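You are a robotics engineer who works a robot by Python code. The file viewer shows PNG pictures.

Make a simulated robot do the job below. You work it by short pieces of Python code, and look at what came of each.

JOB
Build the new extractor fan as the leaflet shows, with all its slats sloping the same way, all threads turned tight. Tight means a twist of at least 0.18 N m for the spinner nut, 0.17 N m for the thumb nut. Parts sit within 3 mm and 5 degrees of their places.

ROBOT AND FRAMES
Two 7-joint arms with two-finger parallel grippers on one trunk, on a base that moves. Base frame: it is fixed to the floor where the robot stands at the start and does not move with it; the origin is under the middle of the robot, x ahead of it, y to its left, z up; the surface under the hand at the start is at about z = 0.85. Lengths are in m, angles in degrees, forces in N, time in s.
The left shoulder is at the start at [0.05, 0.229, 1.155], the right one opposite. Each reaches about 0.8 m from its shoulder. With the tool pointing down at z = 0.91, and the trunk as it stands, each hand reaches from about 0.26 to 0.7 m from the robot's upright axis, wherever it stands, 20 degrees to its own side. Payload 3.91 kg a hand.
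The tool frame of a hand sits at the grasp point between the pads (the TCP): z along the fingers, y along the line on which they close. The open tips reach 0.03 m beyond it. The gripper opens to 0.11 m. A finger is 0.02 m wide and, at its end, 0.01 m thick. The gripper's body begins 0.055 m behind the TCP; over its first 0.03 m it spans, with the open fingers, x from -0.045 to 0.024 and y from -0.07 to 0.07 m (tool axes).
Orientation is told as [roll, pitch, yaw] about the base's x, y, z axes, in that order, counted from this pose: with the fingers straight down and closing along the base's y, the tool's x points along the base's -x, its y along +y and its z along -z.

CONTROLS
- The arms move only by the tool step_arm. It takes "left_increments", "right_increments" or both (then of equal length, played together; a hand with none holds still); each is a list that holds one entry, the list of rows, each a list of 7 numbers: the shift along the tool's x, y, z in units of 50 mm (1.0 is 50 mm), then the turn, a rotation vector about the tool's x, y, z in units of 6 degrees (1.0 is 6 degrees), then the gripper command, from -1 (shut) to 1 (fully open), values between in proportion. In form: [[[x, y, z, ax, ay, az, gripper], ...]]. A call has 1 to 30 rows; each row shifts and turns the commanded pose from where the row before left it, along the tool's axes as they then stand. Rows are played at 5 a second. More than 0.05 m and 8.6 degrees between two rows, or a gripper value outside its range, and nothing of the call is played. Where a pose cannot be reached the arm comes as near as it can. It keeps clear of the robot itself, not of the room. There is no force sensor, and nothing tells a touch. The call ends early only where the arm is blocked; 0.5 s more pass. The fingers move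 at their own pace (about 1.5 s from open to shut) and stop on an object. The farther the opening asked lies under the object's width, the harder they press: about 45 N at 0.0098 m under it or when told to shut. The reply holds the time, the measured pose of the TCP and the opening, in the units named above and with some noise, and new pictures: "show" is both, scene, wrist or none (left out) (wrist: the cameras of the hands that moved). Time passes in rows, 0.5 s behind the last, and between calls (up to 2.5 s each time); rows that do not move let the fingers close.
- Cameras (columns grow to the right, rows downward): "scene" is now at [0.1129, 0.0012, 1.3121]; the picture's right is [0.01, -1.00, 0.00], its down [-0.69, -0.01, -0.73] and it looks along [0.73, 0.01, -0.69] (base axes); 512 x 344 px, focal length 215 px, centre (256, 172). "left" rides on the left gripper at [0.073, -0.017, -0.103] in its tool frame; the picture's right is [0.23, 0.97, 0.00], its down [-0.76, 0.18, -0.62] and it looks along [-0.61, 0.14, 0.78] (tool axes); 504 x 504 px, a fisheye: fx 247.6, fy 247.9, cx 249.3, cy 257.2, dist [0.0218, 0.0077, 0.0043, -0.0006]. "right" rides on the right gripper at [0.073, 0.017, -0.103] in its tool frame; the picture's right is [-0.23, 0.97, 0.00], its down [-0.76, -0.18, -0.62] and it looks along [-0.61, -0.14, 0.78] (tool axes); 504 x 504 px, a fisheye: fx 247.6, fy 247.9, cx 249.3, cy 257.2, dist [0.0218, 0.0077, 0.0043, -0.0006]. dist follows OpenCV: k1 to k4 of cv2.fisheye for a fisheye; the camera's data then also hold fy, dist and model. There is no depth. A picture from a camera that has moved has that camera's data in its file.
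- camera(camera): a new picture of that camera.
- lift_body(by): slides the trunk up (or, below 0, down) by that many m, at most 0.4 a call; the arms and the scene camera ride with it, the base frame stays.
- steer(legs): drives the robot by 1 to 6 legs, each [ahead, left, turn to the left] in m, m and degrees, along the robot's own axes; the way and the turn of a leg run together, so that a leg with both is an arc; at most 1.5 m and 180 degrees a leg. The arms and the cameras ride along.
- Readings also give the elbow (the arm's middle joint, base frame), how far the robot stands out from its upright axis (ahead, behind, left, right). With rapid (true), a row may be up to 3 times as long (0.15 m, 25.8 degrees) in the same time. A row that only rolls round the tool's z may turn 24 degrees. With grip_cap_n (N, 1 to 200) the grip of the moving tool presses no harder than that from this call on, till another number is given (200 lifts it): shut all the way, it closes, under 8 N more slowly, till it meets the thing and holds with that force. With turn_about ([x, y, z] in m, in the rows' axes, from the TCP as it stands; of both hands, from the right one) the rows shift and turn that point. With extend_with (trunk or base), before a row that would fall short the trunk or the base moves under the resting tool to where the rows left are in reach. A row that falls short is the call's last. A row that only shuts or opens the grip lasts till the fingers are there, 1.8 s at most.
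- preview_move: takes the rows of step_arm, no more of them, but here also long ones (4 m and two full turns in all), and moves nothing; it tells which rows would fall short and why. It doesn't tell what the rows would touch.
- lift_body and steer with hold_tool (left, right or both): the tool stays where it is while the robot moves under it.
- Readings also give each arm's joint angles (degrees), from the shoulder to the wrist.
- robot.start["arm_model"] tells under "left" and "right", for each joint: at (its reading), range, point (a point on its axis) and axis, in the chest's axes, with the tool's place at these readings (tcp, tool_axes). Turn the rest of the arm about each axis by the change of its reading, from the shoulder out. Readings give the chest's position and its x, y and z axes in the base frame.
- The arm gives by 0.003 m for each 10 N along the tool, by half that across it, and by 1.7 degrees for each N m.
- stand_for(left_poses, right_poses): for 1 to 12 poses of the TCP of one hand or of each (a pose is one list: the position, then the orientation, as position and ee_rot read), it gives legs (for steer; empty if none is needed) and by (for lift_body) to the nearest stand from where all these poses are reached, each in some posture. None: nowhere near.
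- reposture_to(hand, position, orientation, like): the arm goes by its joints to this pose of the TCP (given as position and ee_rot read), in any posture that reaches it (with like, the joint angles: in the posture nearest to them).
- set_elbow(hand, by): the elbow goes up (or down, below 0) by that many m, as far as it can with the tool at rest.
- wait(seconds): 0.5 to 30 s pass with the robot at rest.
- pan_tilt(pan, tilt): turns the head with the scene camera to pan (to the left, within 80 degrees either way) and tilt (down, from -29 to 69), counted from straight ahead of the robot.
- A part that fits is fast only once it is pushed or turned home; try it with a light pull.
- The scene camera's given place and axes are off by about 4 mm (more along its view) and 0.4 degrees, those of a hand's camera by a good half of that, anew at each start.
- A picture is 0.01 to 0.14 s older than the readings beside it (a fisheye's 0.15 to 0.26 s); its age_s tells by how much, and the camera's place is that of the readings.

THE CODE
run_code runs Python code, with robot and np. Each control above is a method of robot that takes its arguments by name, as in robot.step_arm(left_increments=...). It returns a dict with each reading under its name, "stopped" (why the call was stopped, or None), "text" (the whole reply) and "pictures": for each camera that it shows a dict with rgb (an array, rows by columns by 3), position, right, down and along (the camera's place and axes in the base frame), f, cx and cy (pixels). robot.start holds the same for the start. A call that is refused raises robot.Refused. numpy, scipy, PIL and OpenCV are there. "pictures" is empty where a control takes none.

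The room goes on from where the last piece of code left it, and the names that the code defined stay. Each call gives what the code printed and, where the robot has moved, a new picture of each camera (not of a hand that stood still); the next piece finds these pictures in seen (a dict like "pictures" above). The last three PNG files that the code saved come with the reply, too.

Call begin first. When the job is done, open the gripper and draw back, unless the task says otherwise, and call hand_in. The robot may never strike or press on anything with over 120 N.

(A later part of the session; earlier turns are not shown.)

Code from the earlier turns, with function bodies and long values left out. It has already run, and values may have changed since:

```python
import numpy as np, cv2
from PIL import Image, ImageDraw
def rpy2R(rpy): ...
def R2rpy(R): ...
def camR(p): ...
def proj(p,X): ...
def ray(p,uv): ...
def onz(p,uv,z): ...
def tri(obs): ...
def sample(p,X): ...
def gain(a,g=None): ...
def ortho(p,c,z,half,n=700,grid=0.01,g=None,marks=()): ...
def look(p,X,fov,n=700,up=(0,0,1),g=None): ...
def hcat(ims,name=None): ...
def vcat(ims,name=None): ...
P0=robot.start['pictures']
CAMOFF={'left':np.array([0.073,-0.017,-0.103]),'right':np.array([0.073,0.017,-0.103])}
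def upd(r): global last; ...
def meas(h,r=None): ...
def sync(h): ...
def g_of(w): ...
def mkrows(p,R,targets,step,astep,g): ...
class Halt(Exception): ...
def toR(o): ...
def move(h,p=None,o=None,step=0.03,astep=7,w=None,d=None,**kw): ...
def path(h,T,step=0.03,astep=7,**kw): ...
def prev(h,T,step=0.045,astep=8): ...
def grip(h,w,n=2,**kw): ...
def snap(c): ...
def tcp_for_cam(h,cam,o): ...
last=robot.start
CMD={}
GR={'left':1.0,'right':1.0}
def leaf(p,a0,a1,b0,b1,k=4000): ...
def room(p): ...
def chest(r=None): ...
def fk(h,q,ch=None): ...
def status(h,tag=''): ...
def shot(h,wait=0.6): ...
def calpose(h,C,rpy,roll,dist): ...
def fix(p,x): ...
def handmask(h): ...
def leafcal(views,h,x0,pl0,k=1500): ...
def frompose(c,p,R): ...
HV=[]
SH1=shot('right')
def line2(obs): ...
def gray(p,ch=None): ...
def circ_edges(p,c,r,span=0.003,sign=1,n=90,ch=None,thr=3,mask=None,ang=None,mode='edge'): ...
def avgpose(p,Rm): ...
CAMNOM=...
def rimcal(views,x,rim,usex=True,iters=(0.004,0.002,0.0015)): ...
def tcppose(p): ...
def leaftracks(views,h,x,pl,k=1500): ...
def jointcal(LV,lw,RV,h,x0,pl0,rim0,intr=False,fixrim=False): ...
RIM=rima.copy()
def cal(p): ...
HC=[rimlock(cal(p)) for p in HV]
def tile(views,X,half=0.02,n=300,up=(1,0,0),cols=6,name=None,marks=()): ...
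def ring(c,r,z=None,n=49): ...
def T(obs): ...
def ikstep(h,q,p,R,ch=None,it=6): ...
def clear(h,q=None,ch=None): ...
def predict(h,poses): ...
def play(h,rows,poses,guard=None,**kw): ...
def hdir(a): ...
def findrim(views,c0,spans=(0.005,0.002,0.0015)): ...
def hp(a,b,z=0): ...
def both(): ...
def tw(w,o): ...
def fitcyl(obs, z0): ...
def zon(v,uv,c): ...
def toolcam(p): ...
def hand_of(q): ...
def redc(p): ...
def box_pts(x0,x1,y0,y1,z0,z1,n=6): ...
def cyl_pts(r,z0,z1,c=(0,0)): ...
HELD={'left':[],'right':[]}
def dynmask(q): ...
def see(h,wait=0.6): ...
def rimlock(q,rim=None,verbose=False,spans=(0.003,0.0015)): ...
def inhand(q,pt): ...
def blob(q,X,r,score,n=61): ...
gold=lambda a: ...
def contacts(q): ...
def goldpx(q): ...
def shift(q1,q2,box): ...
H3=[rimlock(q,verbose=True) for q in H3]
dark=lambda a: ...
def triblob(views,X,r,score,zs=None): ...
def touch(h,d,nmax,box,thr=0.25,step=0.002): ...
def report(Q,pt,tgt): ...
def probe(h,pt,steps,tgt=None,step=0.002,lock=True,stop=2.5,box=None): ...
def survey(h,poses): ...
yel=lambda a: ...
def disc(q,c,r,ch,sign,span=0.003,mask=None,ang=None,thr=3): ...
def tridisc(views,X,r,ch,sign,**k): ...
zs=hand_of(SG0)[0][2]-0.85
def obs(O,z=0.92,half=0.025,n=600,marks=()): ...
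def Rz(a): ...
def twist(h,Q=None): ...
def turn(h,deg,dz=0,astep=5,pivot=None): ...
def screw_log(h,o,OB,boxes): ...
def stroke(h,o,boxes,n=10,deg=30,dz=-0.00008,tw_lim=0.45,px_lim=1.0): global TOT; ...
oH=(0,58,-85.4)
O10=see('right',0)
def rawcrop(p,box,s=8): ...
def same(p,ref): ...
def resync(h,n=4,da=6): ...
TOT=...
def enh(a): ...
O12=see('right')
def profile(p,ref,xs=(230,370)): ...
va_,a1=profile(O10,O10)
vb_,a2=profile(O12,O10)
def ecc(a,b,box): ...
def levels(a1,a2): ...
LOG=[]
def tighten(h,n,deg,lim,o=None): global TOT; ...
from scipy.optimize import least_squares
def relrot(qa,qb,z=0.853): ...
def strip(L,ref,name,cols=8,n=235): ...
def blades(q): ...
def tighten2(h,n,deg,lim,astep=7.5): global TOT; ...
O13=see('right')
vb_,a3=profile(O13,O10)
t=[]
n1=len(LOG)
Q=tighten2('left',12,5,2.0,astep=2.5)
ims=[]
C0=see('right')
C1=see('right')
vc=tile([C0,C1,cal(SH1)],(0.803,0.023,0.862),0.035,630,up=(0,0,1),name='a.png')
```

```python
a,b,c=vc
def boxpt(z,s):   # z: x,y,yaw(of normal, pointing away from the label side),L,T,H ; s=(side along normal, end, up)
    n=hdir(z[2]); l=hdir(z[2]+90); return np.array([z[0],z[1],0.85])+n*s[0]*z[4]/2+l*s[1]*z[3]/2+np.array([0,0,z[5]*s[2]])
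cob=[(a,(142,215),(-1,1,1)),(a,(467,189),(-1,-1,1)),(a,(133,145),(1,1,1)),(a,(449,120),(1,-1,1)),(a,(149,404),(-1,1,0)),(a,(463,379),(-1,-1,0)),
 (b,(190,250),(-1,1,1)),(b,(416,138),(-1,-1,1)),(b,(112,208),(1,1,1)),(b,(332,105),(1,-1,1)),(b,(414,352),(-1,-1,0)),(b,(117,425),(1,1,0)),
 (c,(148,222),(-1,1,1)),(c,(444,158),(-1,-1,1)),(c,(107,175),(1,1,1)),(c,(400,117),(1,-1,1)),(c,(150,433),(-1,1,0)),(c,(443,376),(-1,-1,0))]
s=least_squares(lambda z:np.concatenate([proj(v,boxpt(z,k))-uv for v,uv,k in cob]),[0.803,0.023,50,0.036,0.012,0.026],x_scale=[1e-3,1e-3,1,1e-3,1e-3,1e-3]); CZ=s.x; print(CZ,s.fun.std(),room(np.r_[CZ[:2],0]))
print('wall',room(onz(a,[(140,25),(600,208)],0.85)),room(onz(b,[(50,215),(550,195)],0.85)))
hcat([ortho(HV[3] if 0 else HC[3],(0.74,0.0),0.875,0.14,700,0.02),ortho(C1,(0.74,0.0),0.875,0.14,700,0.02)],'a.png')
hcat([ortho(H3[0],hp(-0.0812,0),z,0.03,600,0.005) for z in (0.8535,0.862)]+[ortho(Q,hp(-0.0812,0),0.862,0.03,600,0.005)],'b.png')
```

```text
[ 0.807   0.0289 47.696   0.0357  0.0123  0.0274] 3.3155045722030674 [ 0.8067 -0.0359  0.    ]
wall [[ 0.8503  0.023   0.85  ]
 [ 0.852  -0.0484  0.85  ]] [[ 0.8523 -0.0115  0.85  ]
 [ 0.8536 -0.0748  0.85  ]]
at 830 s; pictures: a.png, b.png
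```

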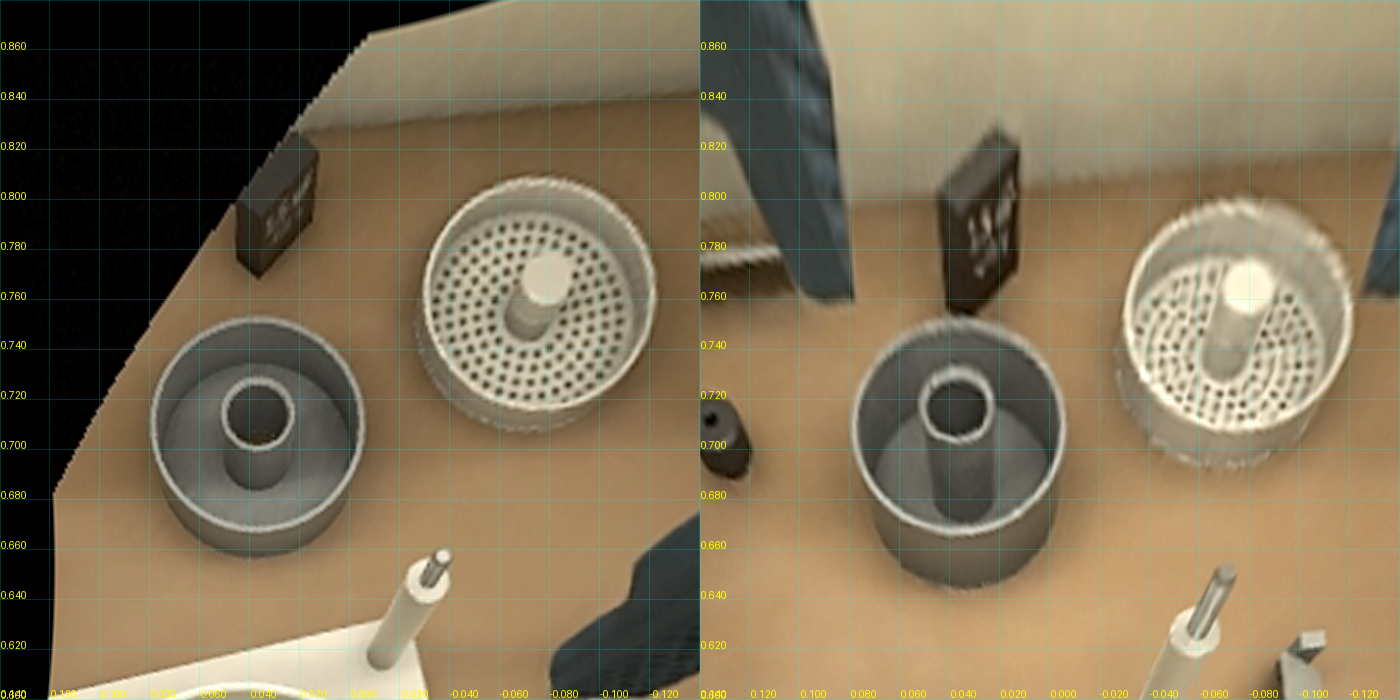

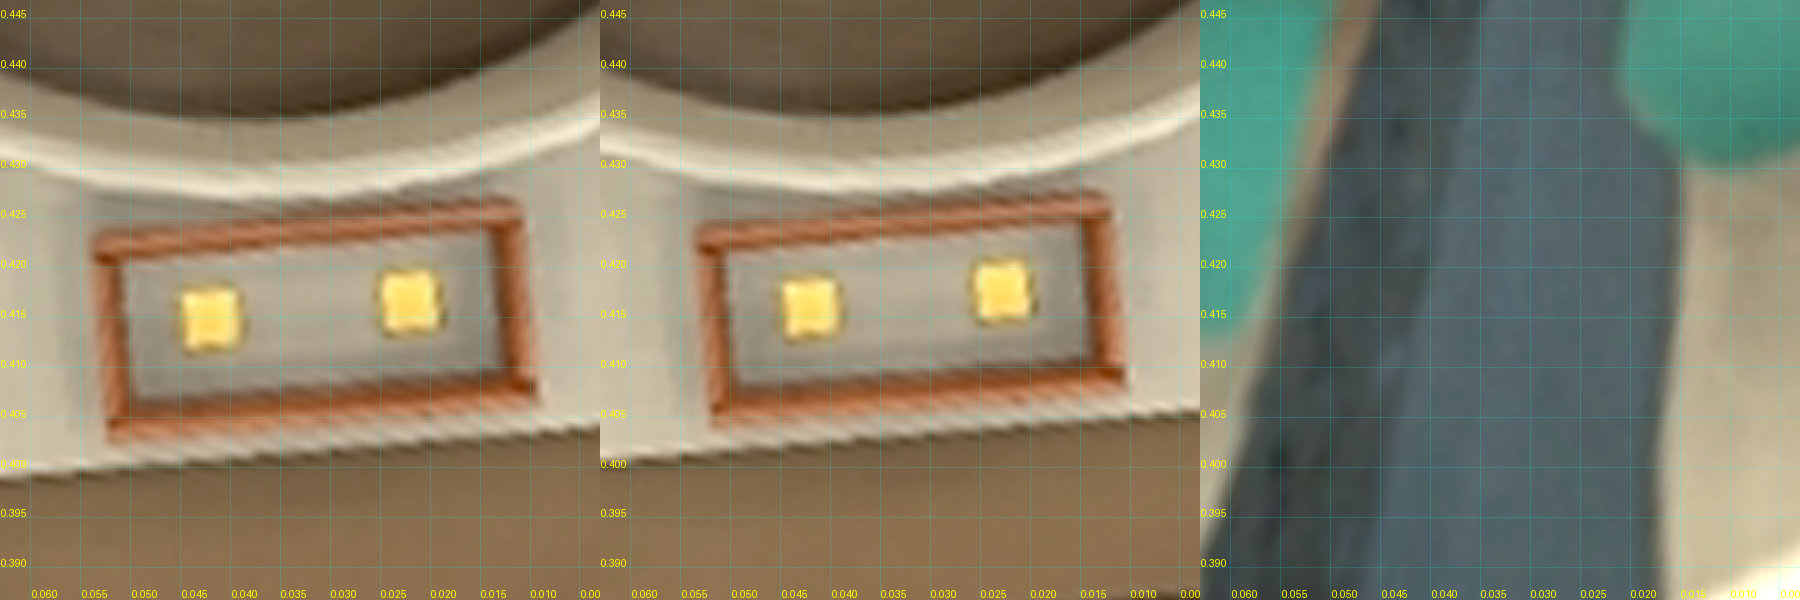

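```python
lib9=r'''
def handpts(h,w):
    s=1 if h=='right' else -1; w=w/2
    P=[box_pts(-0.01,0.01,w,w+0.011,0.012,0.03,3),box_pts(-0.01,0.01,-w-0.011,-w,0.012,0.03,3),box_pts(-0.011,0.011,w,w+0.016,-0.055,0.012,4),box_pts(-0.011,0.011,-w-0.016,-w,-0.055,0.012,4)]
    B=[box_pts(-0.045,0.024,-0.072,0.072,-0.115,-0.055,7),cyl_pts(0.04,-0.15,-0.115)[::4]]
    Rm=CAMNOM[h][1]; B.append(CAMOFF[h]+box_pts(-0.017,0.017,-0.017,0.017,-0.035,0.002,3)@Rm.T)
    return np.vstack(P),np.vstack(B)
def d_cyl(P,c,r,top): return np.hypot(np.maximum(np.linalg.norm(P[:,:2]-np.array(c[:2]),axis=1)-r,0),np.maximum(P[:,2]-top,0))
def d_box(P,c,yaw,a,b,top):
    D=P[:,:2]-np.array(c[:2]); x=np.abs(D@hdir(yaw)[:2])-a; y=np.abs(D@hdir(yaw+90)[:2])-b
    return np.sqrt(np.maximum(x,0)**2+np.maximum(y,0)**2+np.maximum(P[:,2]-top,0)**2)
def dists(P):
    U=room(P); d={'table':P[:,2]-0.85,'back':0.852-U[:,0],'lwall':0.505-U[:,1],'rwall':U[:,1]+0.578}
    d['shelf']=np.hypot(np.maximum(0.635-U[:,0],0),np.maximum(np.maximum(1.13-U[:,2],U[:,2]-1.16),0))
    d['duct']=d_cyl(P,RIM,0.065,0.928)
    for n,(a,b) in dict(FL=(-1,1),FR=(-1,-1),BL=(1,1),BR=(1,-1)).items(): d['post'+n]=d_cyl(P,hp(0.08*a,0.08*b),0.007,0.942)
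    for n,o in OBS.items(): d[n]=d_cyl(P,*o) if len(o)==3 else d_box(P,*o)
    return {k:float(v.min()) for k,v in d.items()}
def hcheck(h,T,w=None,held=None,start=None,show=4):
    p0,R0_=start or CMD[h]; rows,poses=mkrows(p0,R0_,[(p,toR(o)) for p,o in T],0.008,3,0)
    F,Bd=handpts(h,(GR[h]+1)*0.055 if w is None else w); best={}
    for nm,P in (('fing',F),('body',Bd))+((('held',held),) if held is not None else ()):
        for i,(p,R) in enumerate(poses):
            for k,v in dists(p+P@R.T).items():
                if v<best.get((nm,k),(9,))[0]: best[(nm,k)]=(v,round((i+1)/len(poses),2))
    L=sorted(best.items(),key=lambda x:x[1][0])[:show]; print('  clear:',[(k[0],k[1],round(v[0]*1000),v[1]) for k,v in L]); return L[0][1][0]
def go(h,T,need=0.004,w=None,held=None,**kw):
    if w is not None: GR[h]=g_of(w)
    if hcheck(h,T,held=held,w=kw.pop('wreal',None))<need: raise Halt('hand clearance')
    return path(h,T,**kw)
'''
open('lib9.py','w').write(lib9); exec(lib9)
print(tri([(HC[3],proj(HC[3],(0.767,-0.078,0.875))),(C1,proj(C1,(0.765,-0.079,0.875)))]))
OBS=dict(drain=((0.625,0.25),7,0.066,0.066,0.929),bell=((0.709,0.037),0.043,0.879),strainer=((0.762,-0.074),0.047,0.871),knob=((0.762,-0.074),0.011,0.883),orange=((0.485,0.25),0.028,0.90),
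  slatD=((0.565,-0.118),7,0.07,0.016,0.882),slatA=((0.806,0.16),3,0.016,0.07,0.882),slatB=((0.752,0.44),5,0.016,0.07,0.882),slatC=((0.633,0.508),3,0.07,0.016,0.882),frame=((0.565,-0.315),-5,0.095,0.095,0.866),nut2=((0.729,0.142),0.012,0.863))
move('right',(0.52,-0.12,1.03),(0,-10,10),step=0.03)
move('left',(0.36,0.12,1.10),(0,0,0),step=0.03,quiet=True); move('left',(0.30,0.085,1.10),(0,0,0))
oC=(0,-42,47.7)
go('right',[((0.50,-0.14,0.99),oC)],w=0.052,step=0.02)
```

```text
(array([ 0.7696, -0.08  ,  0.8722]), [0.47, 0.44])
 right t=832 pos [ 0.5182 -0.1193  1.0288] rpy [ 0.1 -9.9 10.2] open 0.0906 err [-1.8  0.7 -1.2] [0.1 0.1 0.2] J [113, 27, -97, 80, -78, 90, -134] elb [ 0.31 -0.36  1.17] clr wall,shelf (0.13, 0.134) 
 left t=835 pos [0.2985 0.0863 1.0978] rpy [-0.1 -0.2  0. ] open 0.0395 err [-1.5  1.3 -2.2] [-0.1 -0.2 -0. ] J [124, 33, -86, 109, -55, 101, -104] elb [0.21 0.36 1.22] clr wall,shelf (0.096, 0.32) 
  clear: [('fing', 'postFR', 77, 1.0), ('fing', 'slatD', 79, 1.0), ('fing', 'duct', 84, 0.94), ('fing', 'postBR', 90, 0.06)]
GUARD right [0.016 0.145] [7 0] 8 [ 102.   54.  -93.  110.  -91.   53. -164.]
Traceback (most recent call last):
  File "code100", line 40, in <module>
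    go('right',[((0.50,-0.14,0.99),oC)],w=0.052,step=0.02)
    ~~^^^^^^^^^^^^^^^^^^^^^^^^^^^^^^^^^^^^^^^^^^^^^^^^^^^^
Halt: guard
at 835 s; pictures: scene, right, left
```

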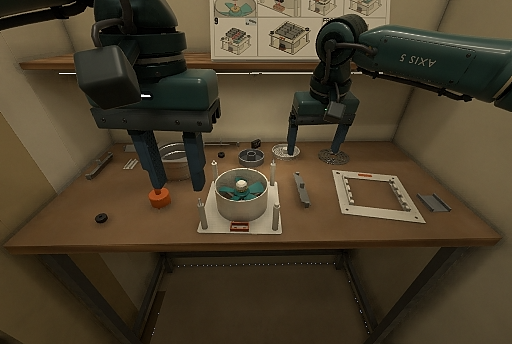

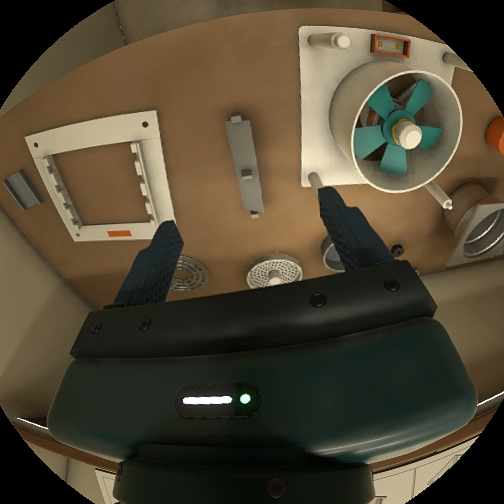

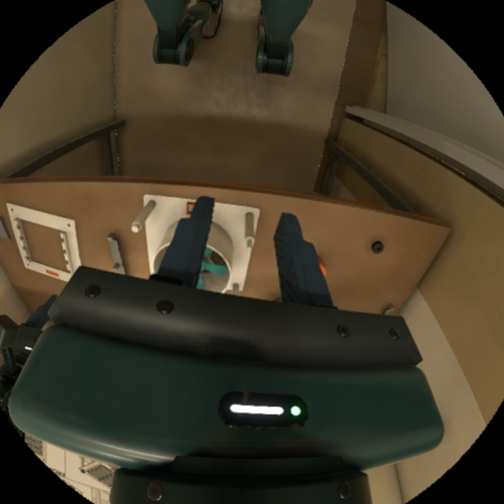

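```python
def simq(h,T,dbase=(0,0,0),q=None,start=None):
    cp,cR=chest(); ch=(cp+np.array(dbase),cR); q=last[h+'_joint angles'] if q is None else q
    p0,R_=start or CMD[h]; rows,poses=mkrows(p0,R_,[(p,toR(o)) for p,o in T],0.02,6,0); C=[]
    for p,R in poses: q=ikstep(h,q,p,R,ch,it=4); C.append(clear(h,q,ch))
    print('  sim',np.round(q),'minclr',np.min(C,0),'miss',np.round(np.linalg.norm(fk(h,q,ch)[0]-p),4)); return q
go('right',[(tw((0.535,-0.19,1.075),oC),oC)],w=0.052,step=0.02)
upd(robot.set_elbow(hand='right',by=-0.04)); status('right')
RC=rpy2R(oC); gc=np.r_[CZ[:2],0.85+0.0205]; pg=gc-RC[:,2]*0.022; print(pg)
db=0.14*hdir(4.6)
simq('right',[(pg-RC[:,2]*0.035,oC),(pg,oC)],db,start=(CMD['right'][0]+db,RC))
hcheck('right',[(CMD['right'][0]+db,oC),(pg+np.array([-0.02,-0.022,0.04]),oC),(pg,oC)],show=6)
```

```text
clear: [('fing', 'postBR', 18, 0.72), ('fing', 'slatD', 27, 1.0), ('fing', 'table', 55, 1.0), ('body', 'shelf', 58, 0.61)]
PREVIEW: right hand would fall short: row 8 (row 8: joint 7 at its end (1 is at the shoulder); short by 0.016 m and 5.0 degrees; another posture of the arm reaches the last pose; with extend_with the robot looks for a place from which the rows are in reach)
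Traceback (most recent call last):
  File "code101", line 7, in <module>
    go('right',[(tw((0.535,-0.19,1.075),oC),oC)],w=0.052,step=0.02)
    ~~^^^^^^^^^^^^^^^^^^^^^^^^^^^^^^^^^^^^^^^^^^^^^^^^^^^^^^^^^^^^^
Halt: preview
at 835 s; pictures: scene
```

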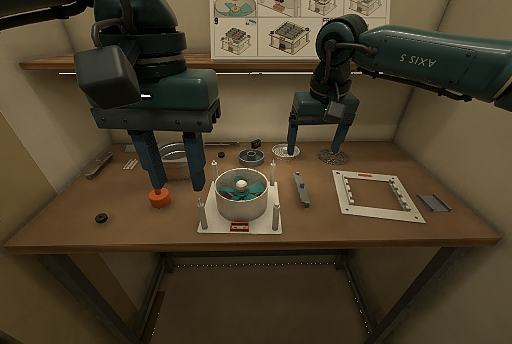

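```python
oC=(0,40,47.7-180); RC=rpy2R(oC); print(RC[:,2])
go('right',[((0.52,-0.14,1.02),(0,0,-125))],w=0.052,step=0.02,astep=8)
go('right',[(tw((0.535,-0.19,1.07),oC),oC)],step=0.02)
upd(robot.set_elbow(hand='right',by=-0.04)); status('right')
gc=np.r_[CZ[:2],0.85+0.0205]; pg=gc-RC[:,2]*0.022; print(pg)
db=0.14*hdir(4.6)
simq('right',[(pg-RC[:,2]*0.035,oC),(pg,oC)],db,start=(CMD['right'][0]+db,RC))
hcheck('right',[(CMD['right'][0]+db,oC),(pg+np.array([-0.02,-0.022,0.04]),oC),(pg,oC)],show=6)
```

```text
[ 0.4326  0.4754 -0.766 ]
  clear: [('body', 'shelf', 30, 1.0), ('fing', 'postBR', 86, 0.15), ('fing', 'duct', 92, 0.02), ('fing', 'shelf', 100, 0.61)]
 right t=838 pos [ 0.5187 -0.1397  1.0197] rpy [  -0.3    0.  -125.1] open 0.0519 err [-1.3  0.3 -0.3] [ 0.2  0.2 -0.1] J [117, 24, -109, 72, -64, 92, -7] elb [ 0.3  -0.35  1.19] clr wall,shelf (0.143, 0.103) 
  clear: [('body', 'shelf', 14, 0.44), ('fing', 'slatD', 16, 1.0), ('fing', 'postBR', 22, 1.0), ('fing', 'table', 45, 1.0)]
 right t=840 pos [ 0.6148 -0.0972  0.9229] rpy [  -0.5   40.  -132.7] open 0.0519 err [-2.4  2.5 -1.6] [ 0.3  0.3 -0.1] J [100, 33, -106, 77, -77, 42, -2] elb [ 0.31 -0.39  1.11] clr wall,shelf (0.103, 0.103) 
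 right t=841 pos [ 0.6143 -0.0996  0.9221] rpy [  -0.5   39.8 -132.7] open 0.0519 err [-2.9  0.1 -2.4] [ 0.1  0.4 -0.1] J [93, 34, -94, 77, -86, 49, -1] elb [ 0.32 -0.4   1.08] clr wall,shelf (0.098, 0.102) 
[0.7975 0.0184 0.8874]
  sim [ 88.  11. -93.  51. -86.  46.  -5.] minclr [0.113 0.026] miss 0.0
  clear: [('fing', 'table', 8, 1.0), ('fing', 'bell', 9, 0.94), ('fing', 'back', 11, 1.0), ('fing', 'knob', 15, 0.5), ('body', 'back', 19, 1.0), ('body', 'bell', 22, 1.0)]
at 841 s; pictures: scene, right
```

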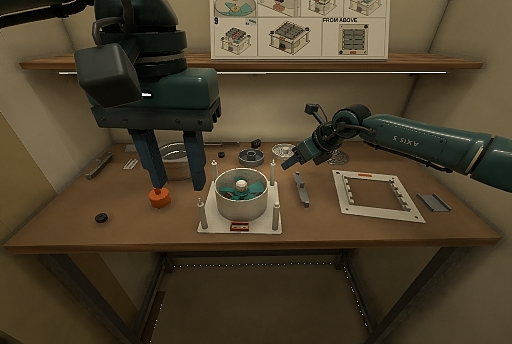

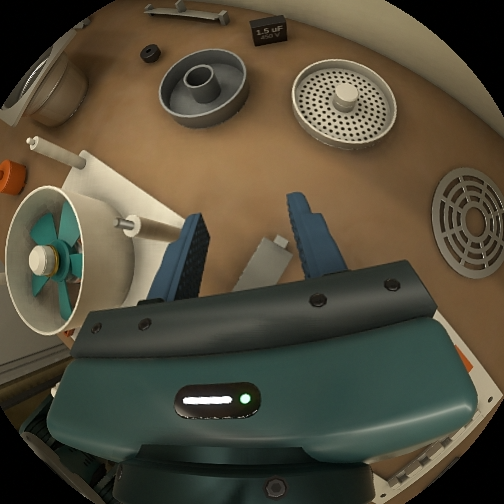

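```python
upd(robot.steer(legs=[[0.14,0,0]])); both()
go('right',[(pg+np.array([-0.018,-0.020,0.035]),oC)],step=0.015)
C2=see('right')
def boxedges(z):
    E=[]
    for u in (0,1): E.append([boxpt(z,(a_,b_,u)) for a_,b_ in((1,1),(1,-1),(-1,-1),(-1,1),(1,1))])
    for a_,b_ in((1,1),(1,-1),(-1,-1),(-1,1)): E.append([boxpt(z,(a_,b_,0)),boxpt(z,(a_,b_,1))])
    return E
vc2=tile([C2],np.r_[CZ[:2],0.865],0.035,800,up=(0,0,1),name='a.png',marks=boxedges(CZ))
```

```text
left t=843 pos [0.4397 0.0967 1.0989] rpy [ 0.  -0.1 -0.1] open 0.0395 err [0. 0. 0.] [0. 0. 0.] J [125, 33, -86, 109, -55, 101, -104] elb [0.35 0.38 1.22] clr wall,shelf (0.098, 0.193) 
 right t=843 pos [ 0.7572 -0.0883  0.923 ] rpy [  -0.5   39.9 -132.6] open 0.0519 err [0. 0. 0.] [0. 0. 0.] J [93, 34, -94, 77, -86, 49, -1] elb [ 0.46 -0.38  1.08] clr wall,shelf (0.097, 0.025) 
base [0.1103, -0.0246, 4.3] chest [0.1112, -0.025, 1.0649] [0.683, 0.295, 0.44, 0.45] {} None
  clear: [('fing', 'bell', 16, 0.92), ('fing', 'knob', 17, 0.08), ('fing', 'strainer', 22, 0.58), ('fing', 'back', 30, 1.0)]
 right t=845 pos [ 0.778  -0.0023  0.9219] rpy [  -0.3   40.1 -132.4] open 0.0519 err [-1.5 -0.7 -0.5] [0.2 0.1 0.1] J [92, 18, -93, 63, -88, 48, 1] elb [ 0.48 -0.31  1.07] clr wall,shelf (0.176, 0.025)
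at 846 s; pictures: scene, right, left, a.png
```

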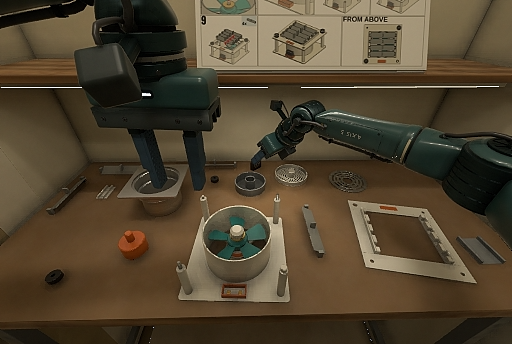

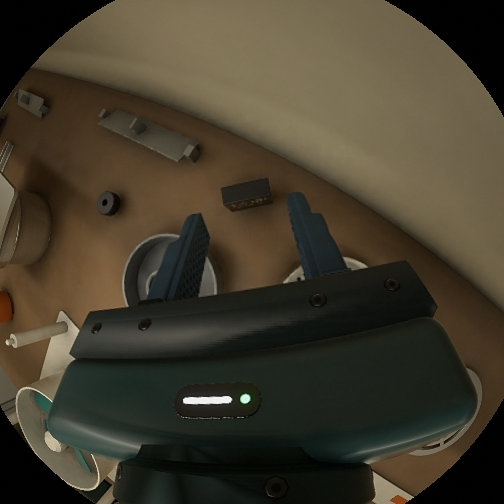

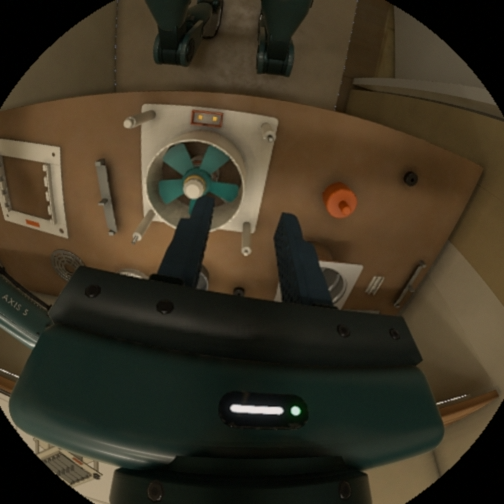

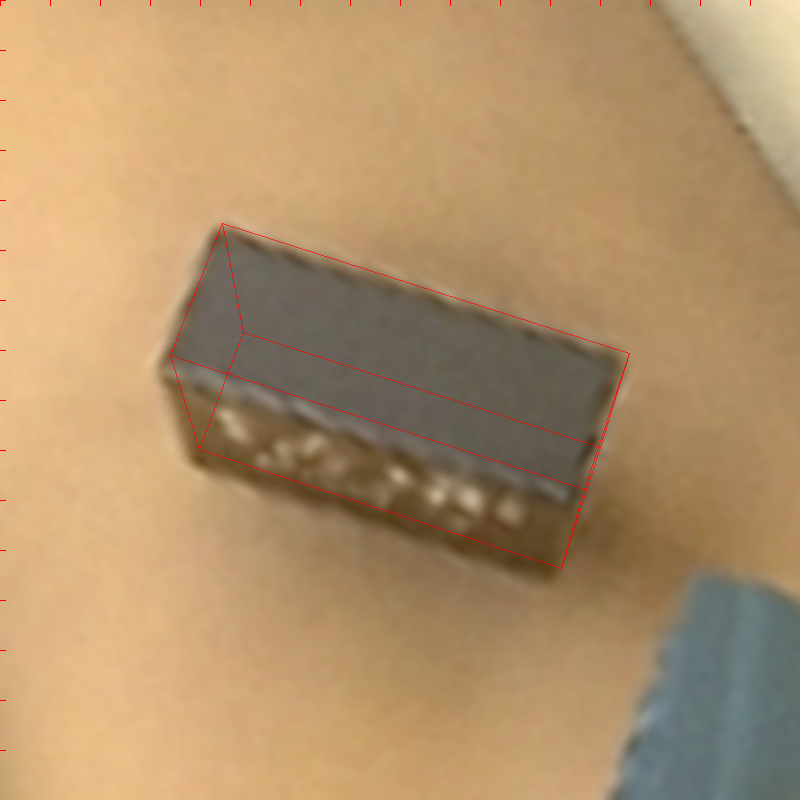

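```python
CZ[:2]+=(-0.0009*hdir(47.7)+0.0003*hdir(137.7))[:2]; CZ[4]=0.013
gc=np.r_[CZ[:2],0.85+0.0195]; pg=gc-RC[:,2]*0.021
off=hand_of(C2)[0]-CMD['right'][0]
go('right',[(pg-off-RC[:,2]*0.015+np.array([0,0,0.004]),oC),(pg-off,oC)],w=0.048,step=0.006)
C3=see('right'); print(hand_of(C3)[0]-pg)
grip('right',0.02,3,grip_cap_n=35); CG0=see('right'); pc_,Rc_=hand_of(CG0)
capT=Rc_.T@(np.r_[CZ[:2],0.85]-pc_); print('bottom centre in tool',capT)
capP=(np.array([boxpt(CZ,(a_,b_,u)) for a_ in(-1,1) for b_ in(-1,1) for u in (0,1)])-pc_)@Rc_
move('right',d=(-0.004,-0.004,0.036),step=0.008); CG1=see('right')
tile([CG0,same(CG1,CG0)],np.r_[CZ[:2],0.865],0.035,700,up=(0,0,1),name='a.png',marks=boxedges(CZ));
```

```text
clear: [('fing', 'table', 6, 1.0), ('fing', 'bell', 10, 1.0), ('fing', 'back', 11, 1.0), ('body', 'back', 18, 1.0)]
 right t=848 pos [0.7973 0.0185 0.8852] rpy [  -0.3   40.1 -132.4] open 0.0477 err [-1.1 -1.1 -0. ] [0.2 0.1 0.1] J [88, 11, -93, 51, -87, 46, -4] elb [ 0.49 -0.27  1.05] clr wall,shelf (0.213, 0.057) 
[ 0.0002 -0.0003 -0.0006]
 right t=850 pos [0.7967 0.0187 0.8869] rpy [  -0.2   40.3 -132.3] open 0.0352 err [-1.7 -0.9  1.7] [ 0.3 -0.1  0.1] J [88, 11, -93, 52, -87, 46, -4] elb [ 0.49 -0.27  1.05] clr wall,shelf (0.212, 0.056) 
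bottom centre in tool [-0.0133 -0.0005  0.0365]
 right t=852 pos [0.7923 0.0153 0.9204] rpy [  -0.2   40.  -132.5] open 0.0352 err [-2.1 -0.3 -0.8] [ 0.1  0.1 -0.1] J [91, 13, -92, 55, -86, 49, -2] elb [ 0.49 -0.28  1.07] clr wall,shelf (0.203, 0.026)
at 852 s; pictures: scene, right, a.png
```

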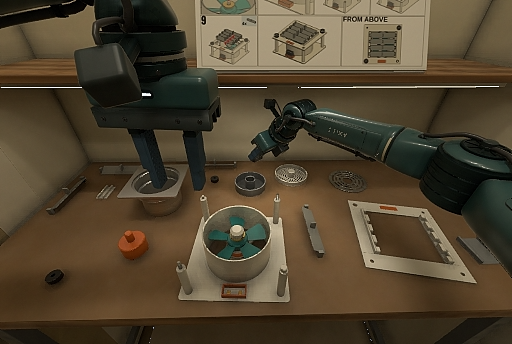

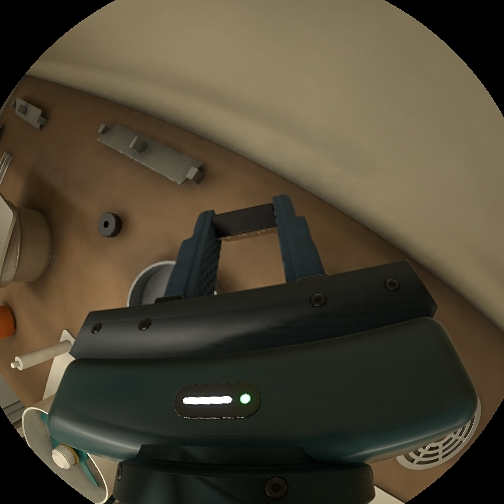

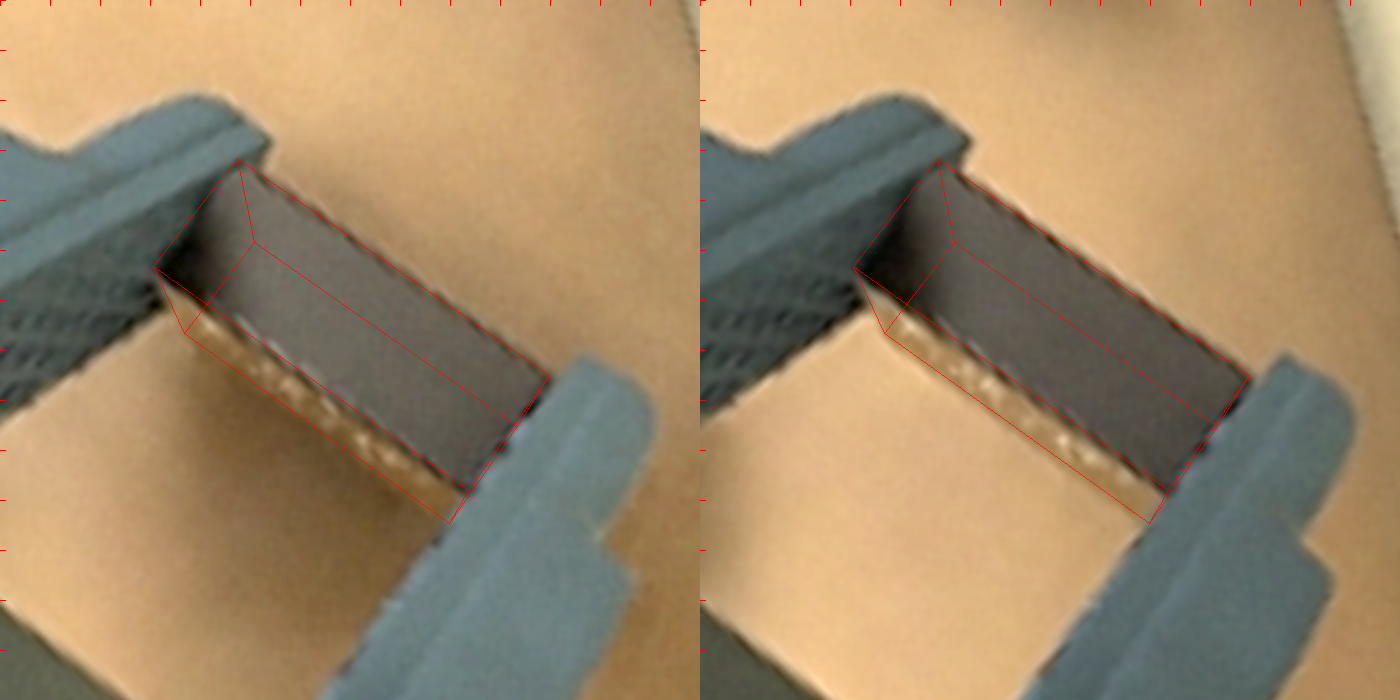

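```python
go('right',[((0.735,-0.03,0.928),oC),((0.70,-0.10,0.928),oC),((0.72,-0.14,0.928),(0,40,-160))],held=capP,step=0.012,guard=[0.02,0.008])
hcheck('right',[(CMD['right'][0]-0.14*hdir(4.6),CMD['right'][1])],held=capP)
Fv=see('right')
ortho(HC[0] if 0 else cal(H3[0]) if 0 else P0['right'],(0.565,-0.315),0.853,0.13,700,0.02).save('a.png')
```

```text
clear: [('held', 'bell', 12, 0.27), ('held', 'knob', 14, 0.5), ('fing', 'bell', 18, 0.2), ('fing', 'knob', 18, 0.47)]
 right t=856 pos [ 0.719  -0.1383  0.9281] rpy [  -0.1   40.1 -160. ] open 0.0352 err [-1.   1.7  0.1] [ 0.1 -0.1  0.1] J [98, 42, -100, 98, -114, 55, 49] elb [ 0.43 -0.42  1.1 ] clr wall,shelf (0.058, 0.046) 
  clear: [('held', 'slatD', 9, 0.72), ('fing', 'slatD', 17, 0.67), ('held', 'strainer', 23, 0.06), ('fing', 'strainer', 32, 0.06)]
at 857 s; pictures: scene, right, a.png
```

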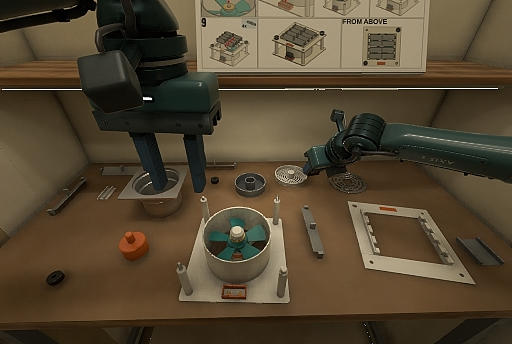

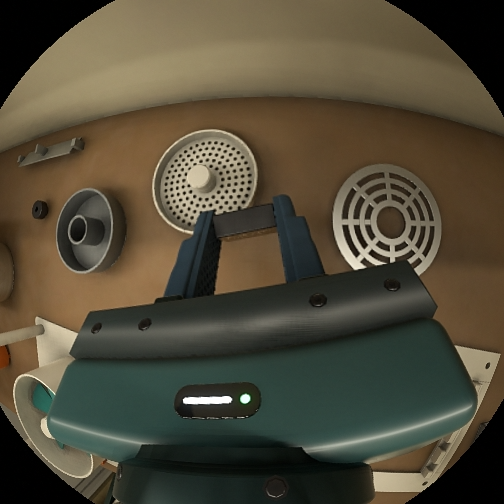

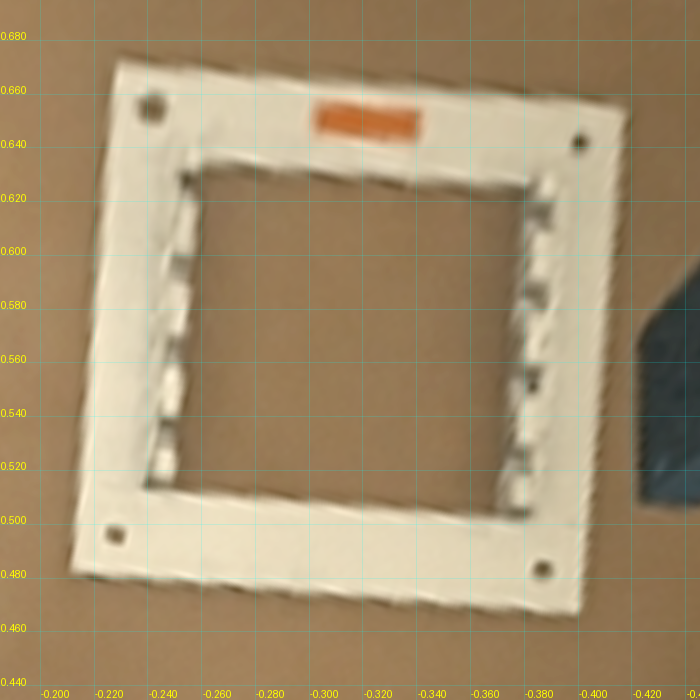

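```python
upd(robot.steer(legs=[[-0.14,0,0]])); both()
oD=(0,40,-215); RD=rpy2R(oD); sd=np.array([0.553,-0.314,0.85]); pd=sd-RD@capT; print(pd)
OBS['frame']=((0.569,-0.314),-4.7,0.095,0.095,0.866)
go('right',[((0.57,-0.18,0.95),(0,40,-185)),(pd+np.array([0,0,0.035]),oD)],held=capP,step=0.015)
move('right',pd+np.array([0,0,0.004]),step=0.008)
Q=probe('right',capT,[(0,0,-0.001)]*8,tgt=sd,lock=False,stop=1.8)
```

```text
left t=859 pos [0.2996 0.0858 1.0976] rpy [ 0.  -0.2  0. ] open 0.0395 err [0. 0. 0.] [0. 0. 0.] J [124, 33, -86, 109, -55, 101, -104] elb [0.21 0.37 1.22] clr wall,shelf (0.098, 0.319) 
 right t=859 pos [ 0.5786 -0.1498  0.9291] rpy [   0.1   40.1 -159.9] open 0.0352 err [0. 0. 0.] [0. 0. 0.] J [98, 42, -100, 98, -114, 55, 49] elb [ 0.29 -0.44  1.1 ] clr wall,shelf (0.059, 0.164) 
base [-0.0253, -0.0344, 4.4] chest [-0.029, -0.0364, 1.069] [0.63, 0.295, 0.441, 0.49] {} None
[ 0.5418 -0.3068  0.8865]
  clear: [('held', 'slatD', 13, 0.04), ('held', 'frame', 19, 1.0), ('fing', 'slatD', 20, 0.04), ('fing', 'frame', 26, 1.0)]
 right t=862 pos [ 0.5444 -0.3071  0.9218] rpy [ -0.1  39.9 144.9] open 0.0352 err [ 2.6 -0.3  0.3] [ 0.1  0.  -0. ] J [99, 51, -103, 104, -126, 86, 96] elb [ 0.26 -0.48  1.1 ] clr wall,shelf (0.025, 0.189) 
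 right t=863 pos [ 0.5411 -0.306   0.8911] rpy [ -0.1  39.9 144.9] open 0.0352 err [-0.7  0.8  0.6] [ 0.1  0.  -0. ] J [95, 51, -104, 104, -129, 83, 98] elb [ 0.26 -0.47  1.09] clr wall,shelf (0.026, 0.202) 
cmd z 0.8895 give [ 1.1 -0.4 -0.2] part-tgt [ 1.  -0.3] part z 0.8527 rpy [ -0.1  39.9 144.9] open 0.0352 
cmd z 0.8885 give [1.1 0.1 0. ] part-tgt [1.1 0.2] part z 0.8520 rpy [ -0.1  39.9 144.9] open 0.0352 
cmd z 0.8875 give [1.1 0.1 1.1] part-tgt [1.1 0.3] part z 0.8520 rpy [ -0.2  39.9 144.9] open 0.0352 
cmd z 0.8865 give [ 1.6 -0.5 -0.2] part-tgt [ 1.5 -0.4] part z 0.8498 rpy [ -0.1  39.9 144.9] open 0.0352 
cmd z 0.8855 give [ 1.6 -0.5  0.8] part-tgt [ 1.6 -0.4] part z 0.8498 rpy [ -0.1  39.9 144.9] open 0.0352 
cmd z 0.8845 give [ 1.  -0.7  2.1] part-tgt [ 1.1 -0.7] part z 0.8501 rpy [ -0.1  40.1 144.9] open 0.0352
at 870 s; pictures: scene, right, left
```

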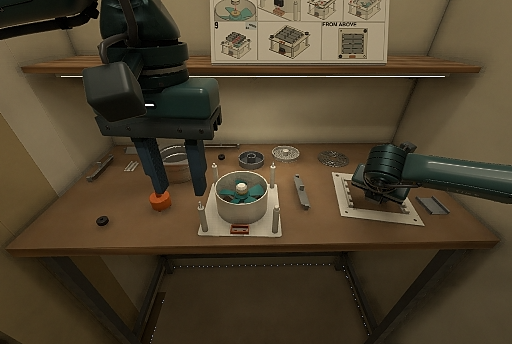

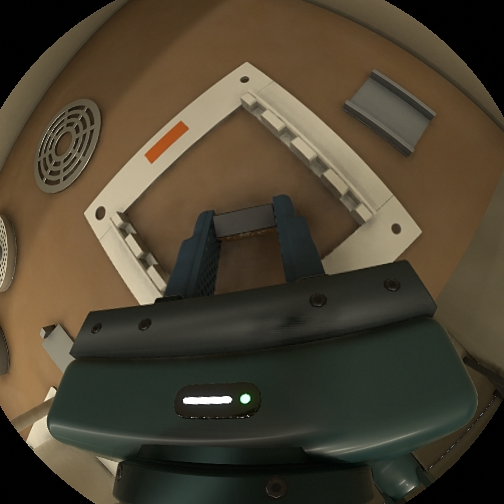

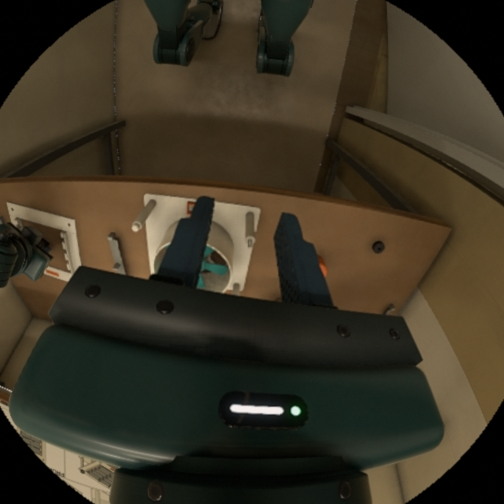

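```python
move('right',d=(0,0,0.0015),step=0.001,quiet=True); grip('right',0.055,2,quiet=True); FV=[see('right')]
move('right',d=(0,0,0.05),step=0.01,quiet=True)
for p,o in [((0.545,-0.314,0.95),(0,0,-200)),((0.55,-0.32,0.95),(0,0,-120)),((0.554,-0.3147,0.95),(0,0,-35))]:
    go('right',[(p,o)],step=0.02,astep=8); FV.append(see('right'))
CZ2=CZ.copy(); CZ2[:3]=(0.5542,-0.3146,-35.1)
move('right',(0.5542,-0.3146,0.915),step=0.01); C4=see('right')
vc2=tile([FV[-1],C4],np.r_[CZ2[:2],0.865],0.035,700,up=(0,0,1),name='a.png',marks=boxedges(CZ2))
```

```text
clear: [('fing', 'frame', 41, 0.07), ('body', 'shelf', 56, 1.0), ('fing', 'table', 57, 0.07), ('body', 'frame', 87, 0.07)]
 right t=876 pos [ 0.5457 -0.3153  0.9499] rpy [ -0.3   0.  159.9] open 0.055 err [ 0.7 -1.3 -0.1] [ 0.3 -0.1 -0.1] J [99, 46, -93, 72, -85, 95, 51] elb [ 0.28 -0.45  1.11] clr wall,shelf (0.045, 0.081) 
  clear: [('body', 'shelf', 49, 0.63), ('fing', 'frame', 54, 0.04), ('fing', 'table', 70, 0.04), ('body', 'rwall', 132, 0.74)]
 right t=878 pos [ 0.5515 -0.3203  0.9504] rpy [   0.2   -0.1 -119.9] open 0.055 err [ 1.5 -0.3  0.4] [-0.2 -0.1  0.1] J [98, 46, -91, 71, -87, 96, -30] elb [ 0.28 -0.45  1.11] clr wall,shelf (0.047, 0.075) 
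  clear: [('fing', 'frame', 54, 0.03), ('body', 'shelf', 57, 0.03), ('fing', 'table', 70, 0.03), ('body', 'rwall', 136, 1.0)]
 right t=882 pos [ 0.5555 -0.3155  0.9495] rpy [  0.1   0.  -34.8] open 0.055 err [ 1.5 -0.8 -0.5] [ 0.1 -0.1  0.2] J [96, 44, -88, 69, -88, 97, -116] elb [ 0.28 -0.44  1.1 ] clr wall,shelf (0.052, 0.07) 
 right t=884 pos [ 0.5557 -0.3155  0.9148] rpy [  0.2   0.1 -34.8] open 0.055 err [ 1.5 -0.9 -0.2] [ 0.2 -0.   0.2] J [93, 45, -89, 70, -89, 94, -115] elb [ 0.29 -0.45  1.08] clr wall,shelf (0.05, 0.076)
at 885 s; pictures: scene, right, a.png
```

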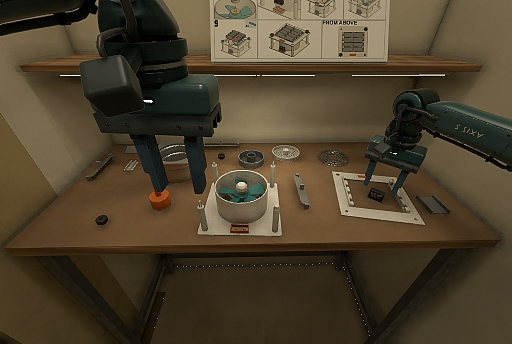

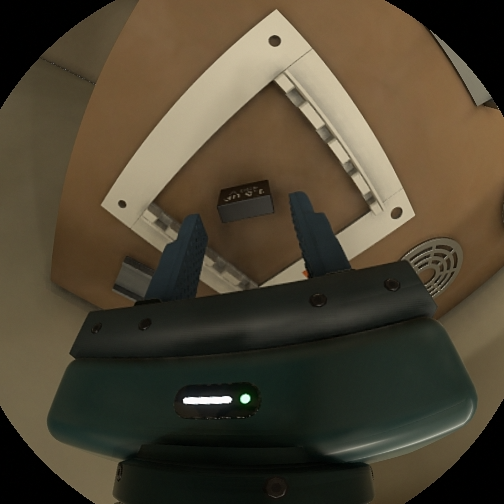

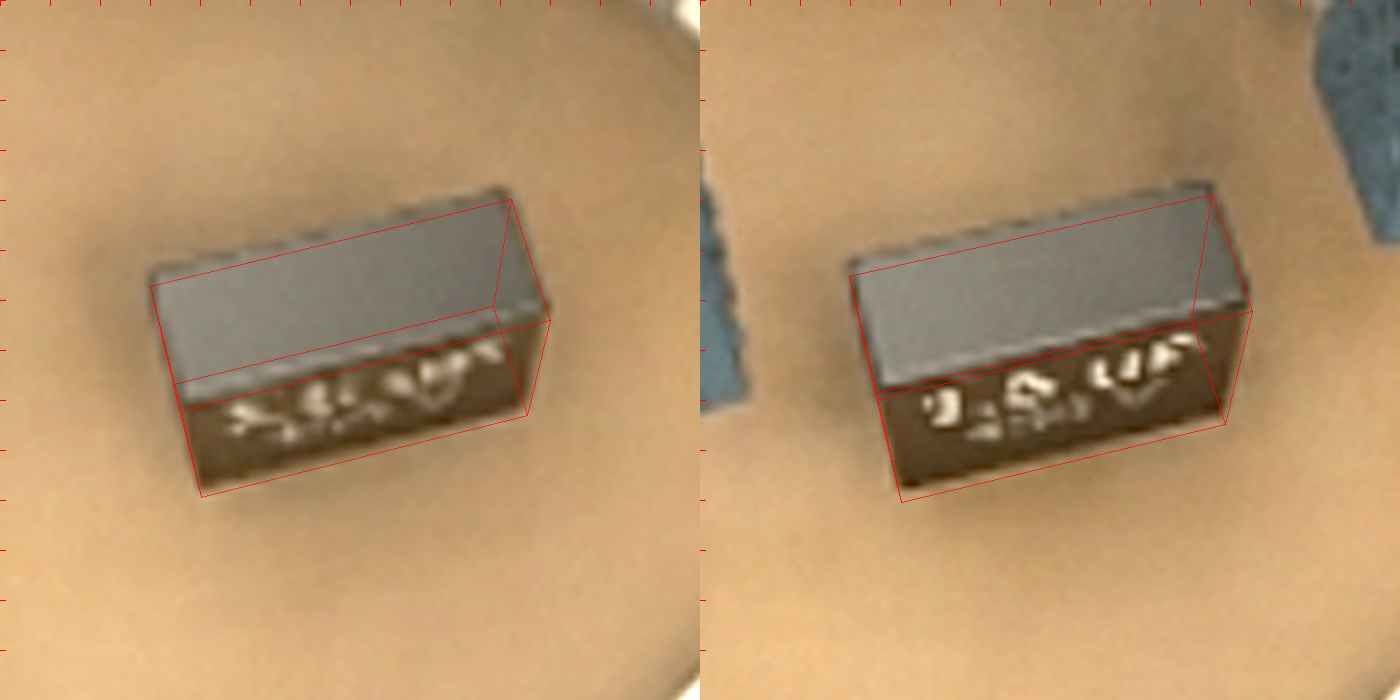

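```python
CZ2[:2]+=0.0009*hdir(-35.1)[:2]; CZ2[5]=0.028; CZ2[3]=0.036
off=hand_of(C4)[0]-CMD['right'][0]
move('right',np.r_[CZ2[:2],0.894]-off,(0,0,-35.2),step=0.006,w=0.046)
grip('right',0.0,3,grip_cap_n=200); CG2=see('right'); pc_,Rc_=hand_of(CG2); zc=pc_[2]-0.85; print(zc,Rc_.T@(np.r_[CZ2[:2],0.85]-pc_))
move('right',d=(0,0,0.04),step=0.01); CG3=see('right')
def tbox(x,z,L=0.036,T=0.013,H=0.028):
    pt=lambda a_,b_,u:np.array([x+a_*T/2,b_*L/2,z-u*H]); E=[]
    for u in (0,1): E.append([pt(a_,b_,u) for a_,b_ in((1,1),(1,-1),(-1,-1),(-1,1),(1,1))])
    for a_,b_ in((1,1),(1,-1),(-1,-1),(-1,1)): E.append([pt(a_,b_,0),pt(a_,b_,1)])
    return E
tile([toolcam(CG2),toolcam(CG3)],(0,0,zc-0.014),0.03,800,up=(-1,0,0),name='a.png',marks=tbox(0,zc));
```

```text
right t=886 pos [ 0.5552 -0.3142  0.895 ] rpy [  0.2   0.  -34.8] open 0.0463 err [ 1.8 -0.1  0.8] [ 0.2 -0.1  0.4] J [91, 45, -89, 71, -90, 92, -115] elb [ 0.29 -0.45  1.08] clr wall,shelf (0.049, 0.085) 
 right t=887 pos [ 0.5553 -0.3142  0.8949] rpy [  0.1   0.1 -35.1] open 0.0348 err [ 1.9 -0.1  0.7] [0.1 0.  0.1] J [91, 45, -89, 71, -90, 92, -115] elb [ 0.29 -0.45  1.08] clr wall,shelf (0.049, 0.085) 
0.04450443021320416 [-0.0005 -0.0008  0.0445]
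 right t=889 pos [ 0.555  -0.3143  0.934 ] rpy [  0.1  -0.1 -35.1] open 0.0348 err [ 1.6 -0.2 -0.2] [ 0.  -0.1  0.1] J [95, 44, -88, 70, -89, 96, -115] elb [ 0.28 -0.44  1.09] clr wall,shelf (0.051, 0.073)
at 889 s; pictures: scene, right, a.png
```

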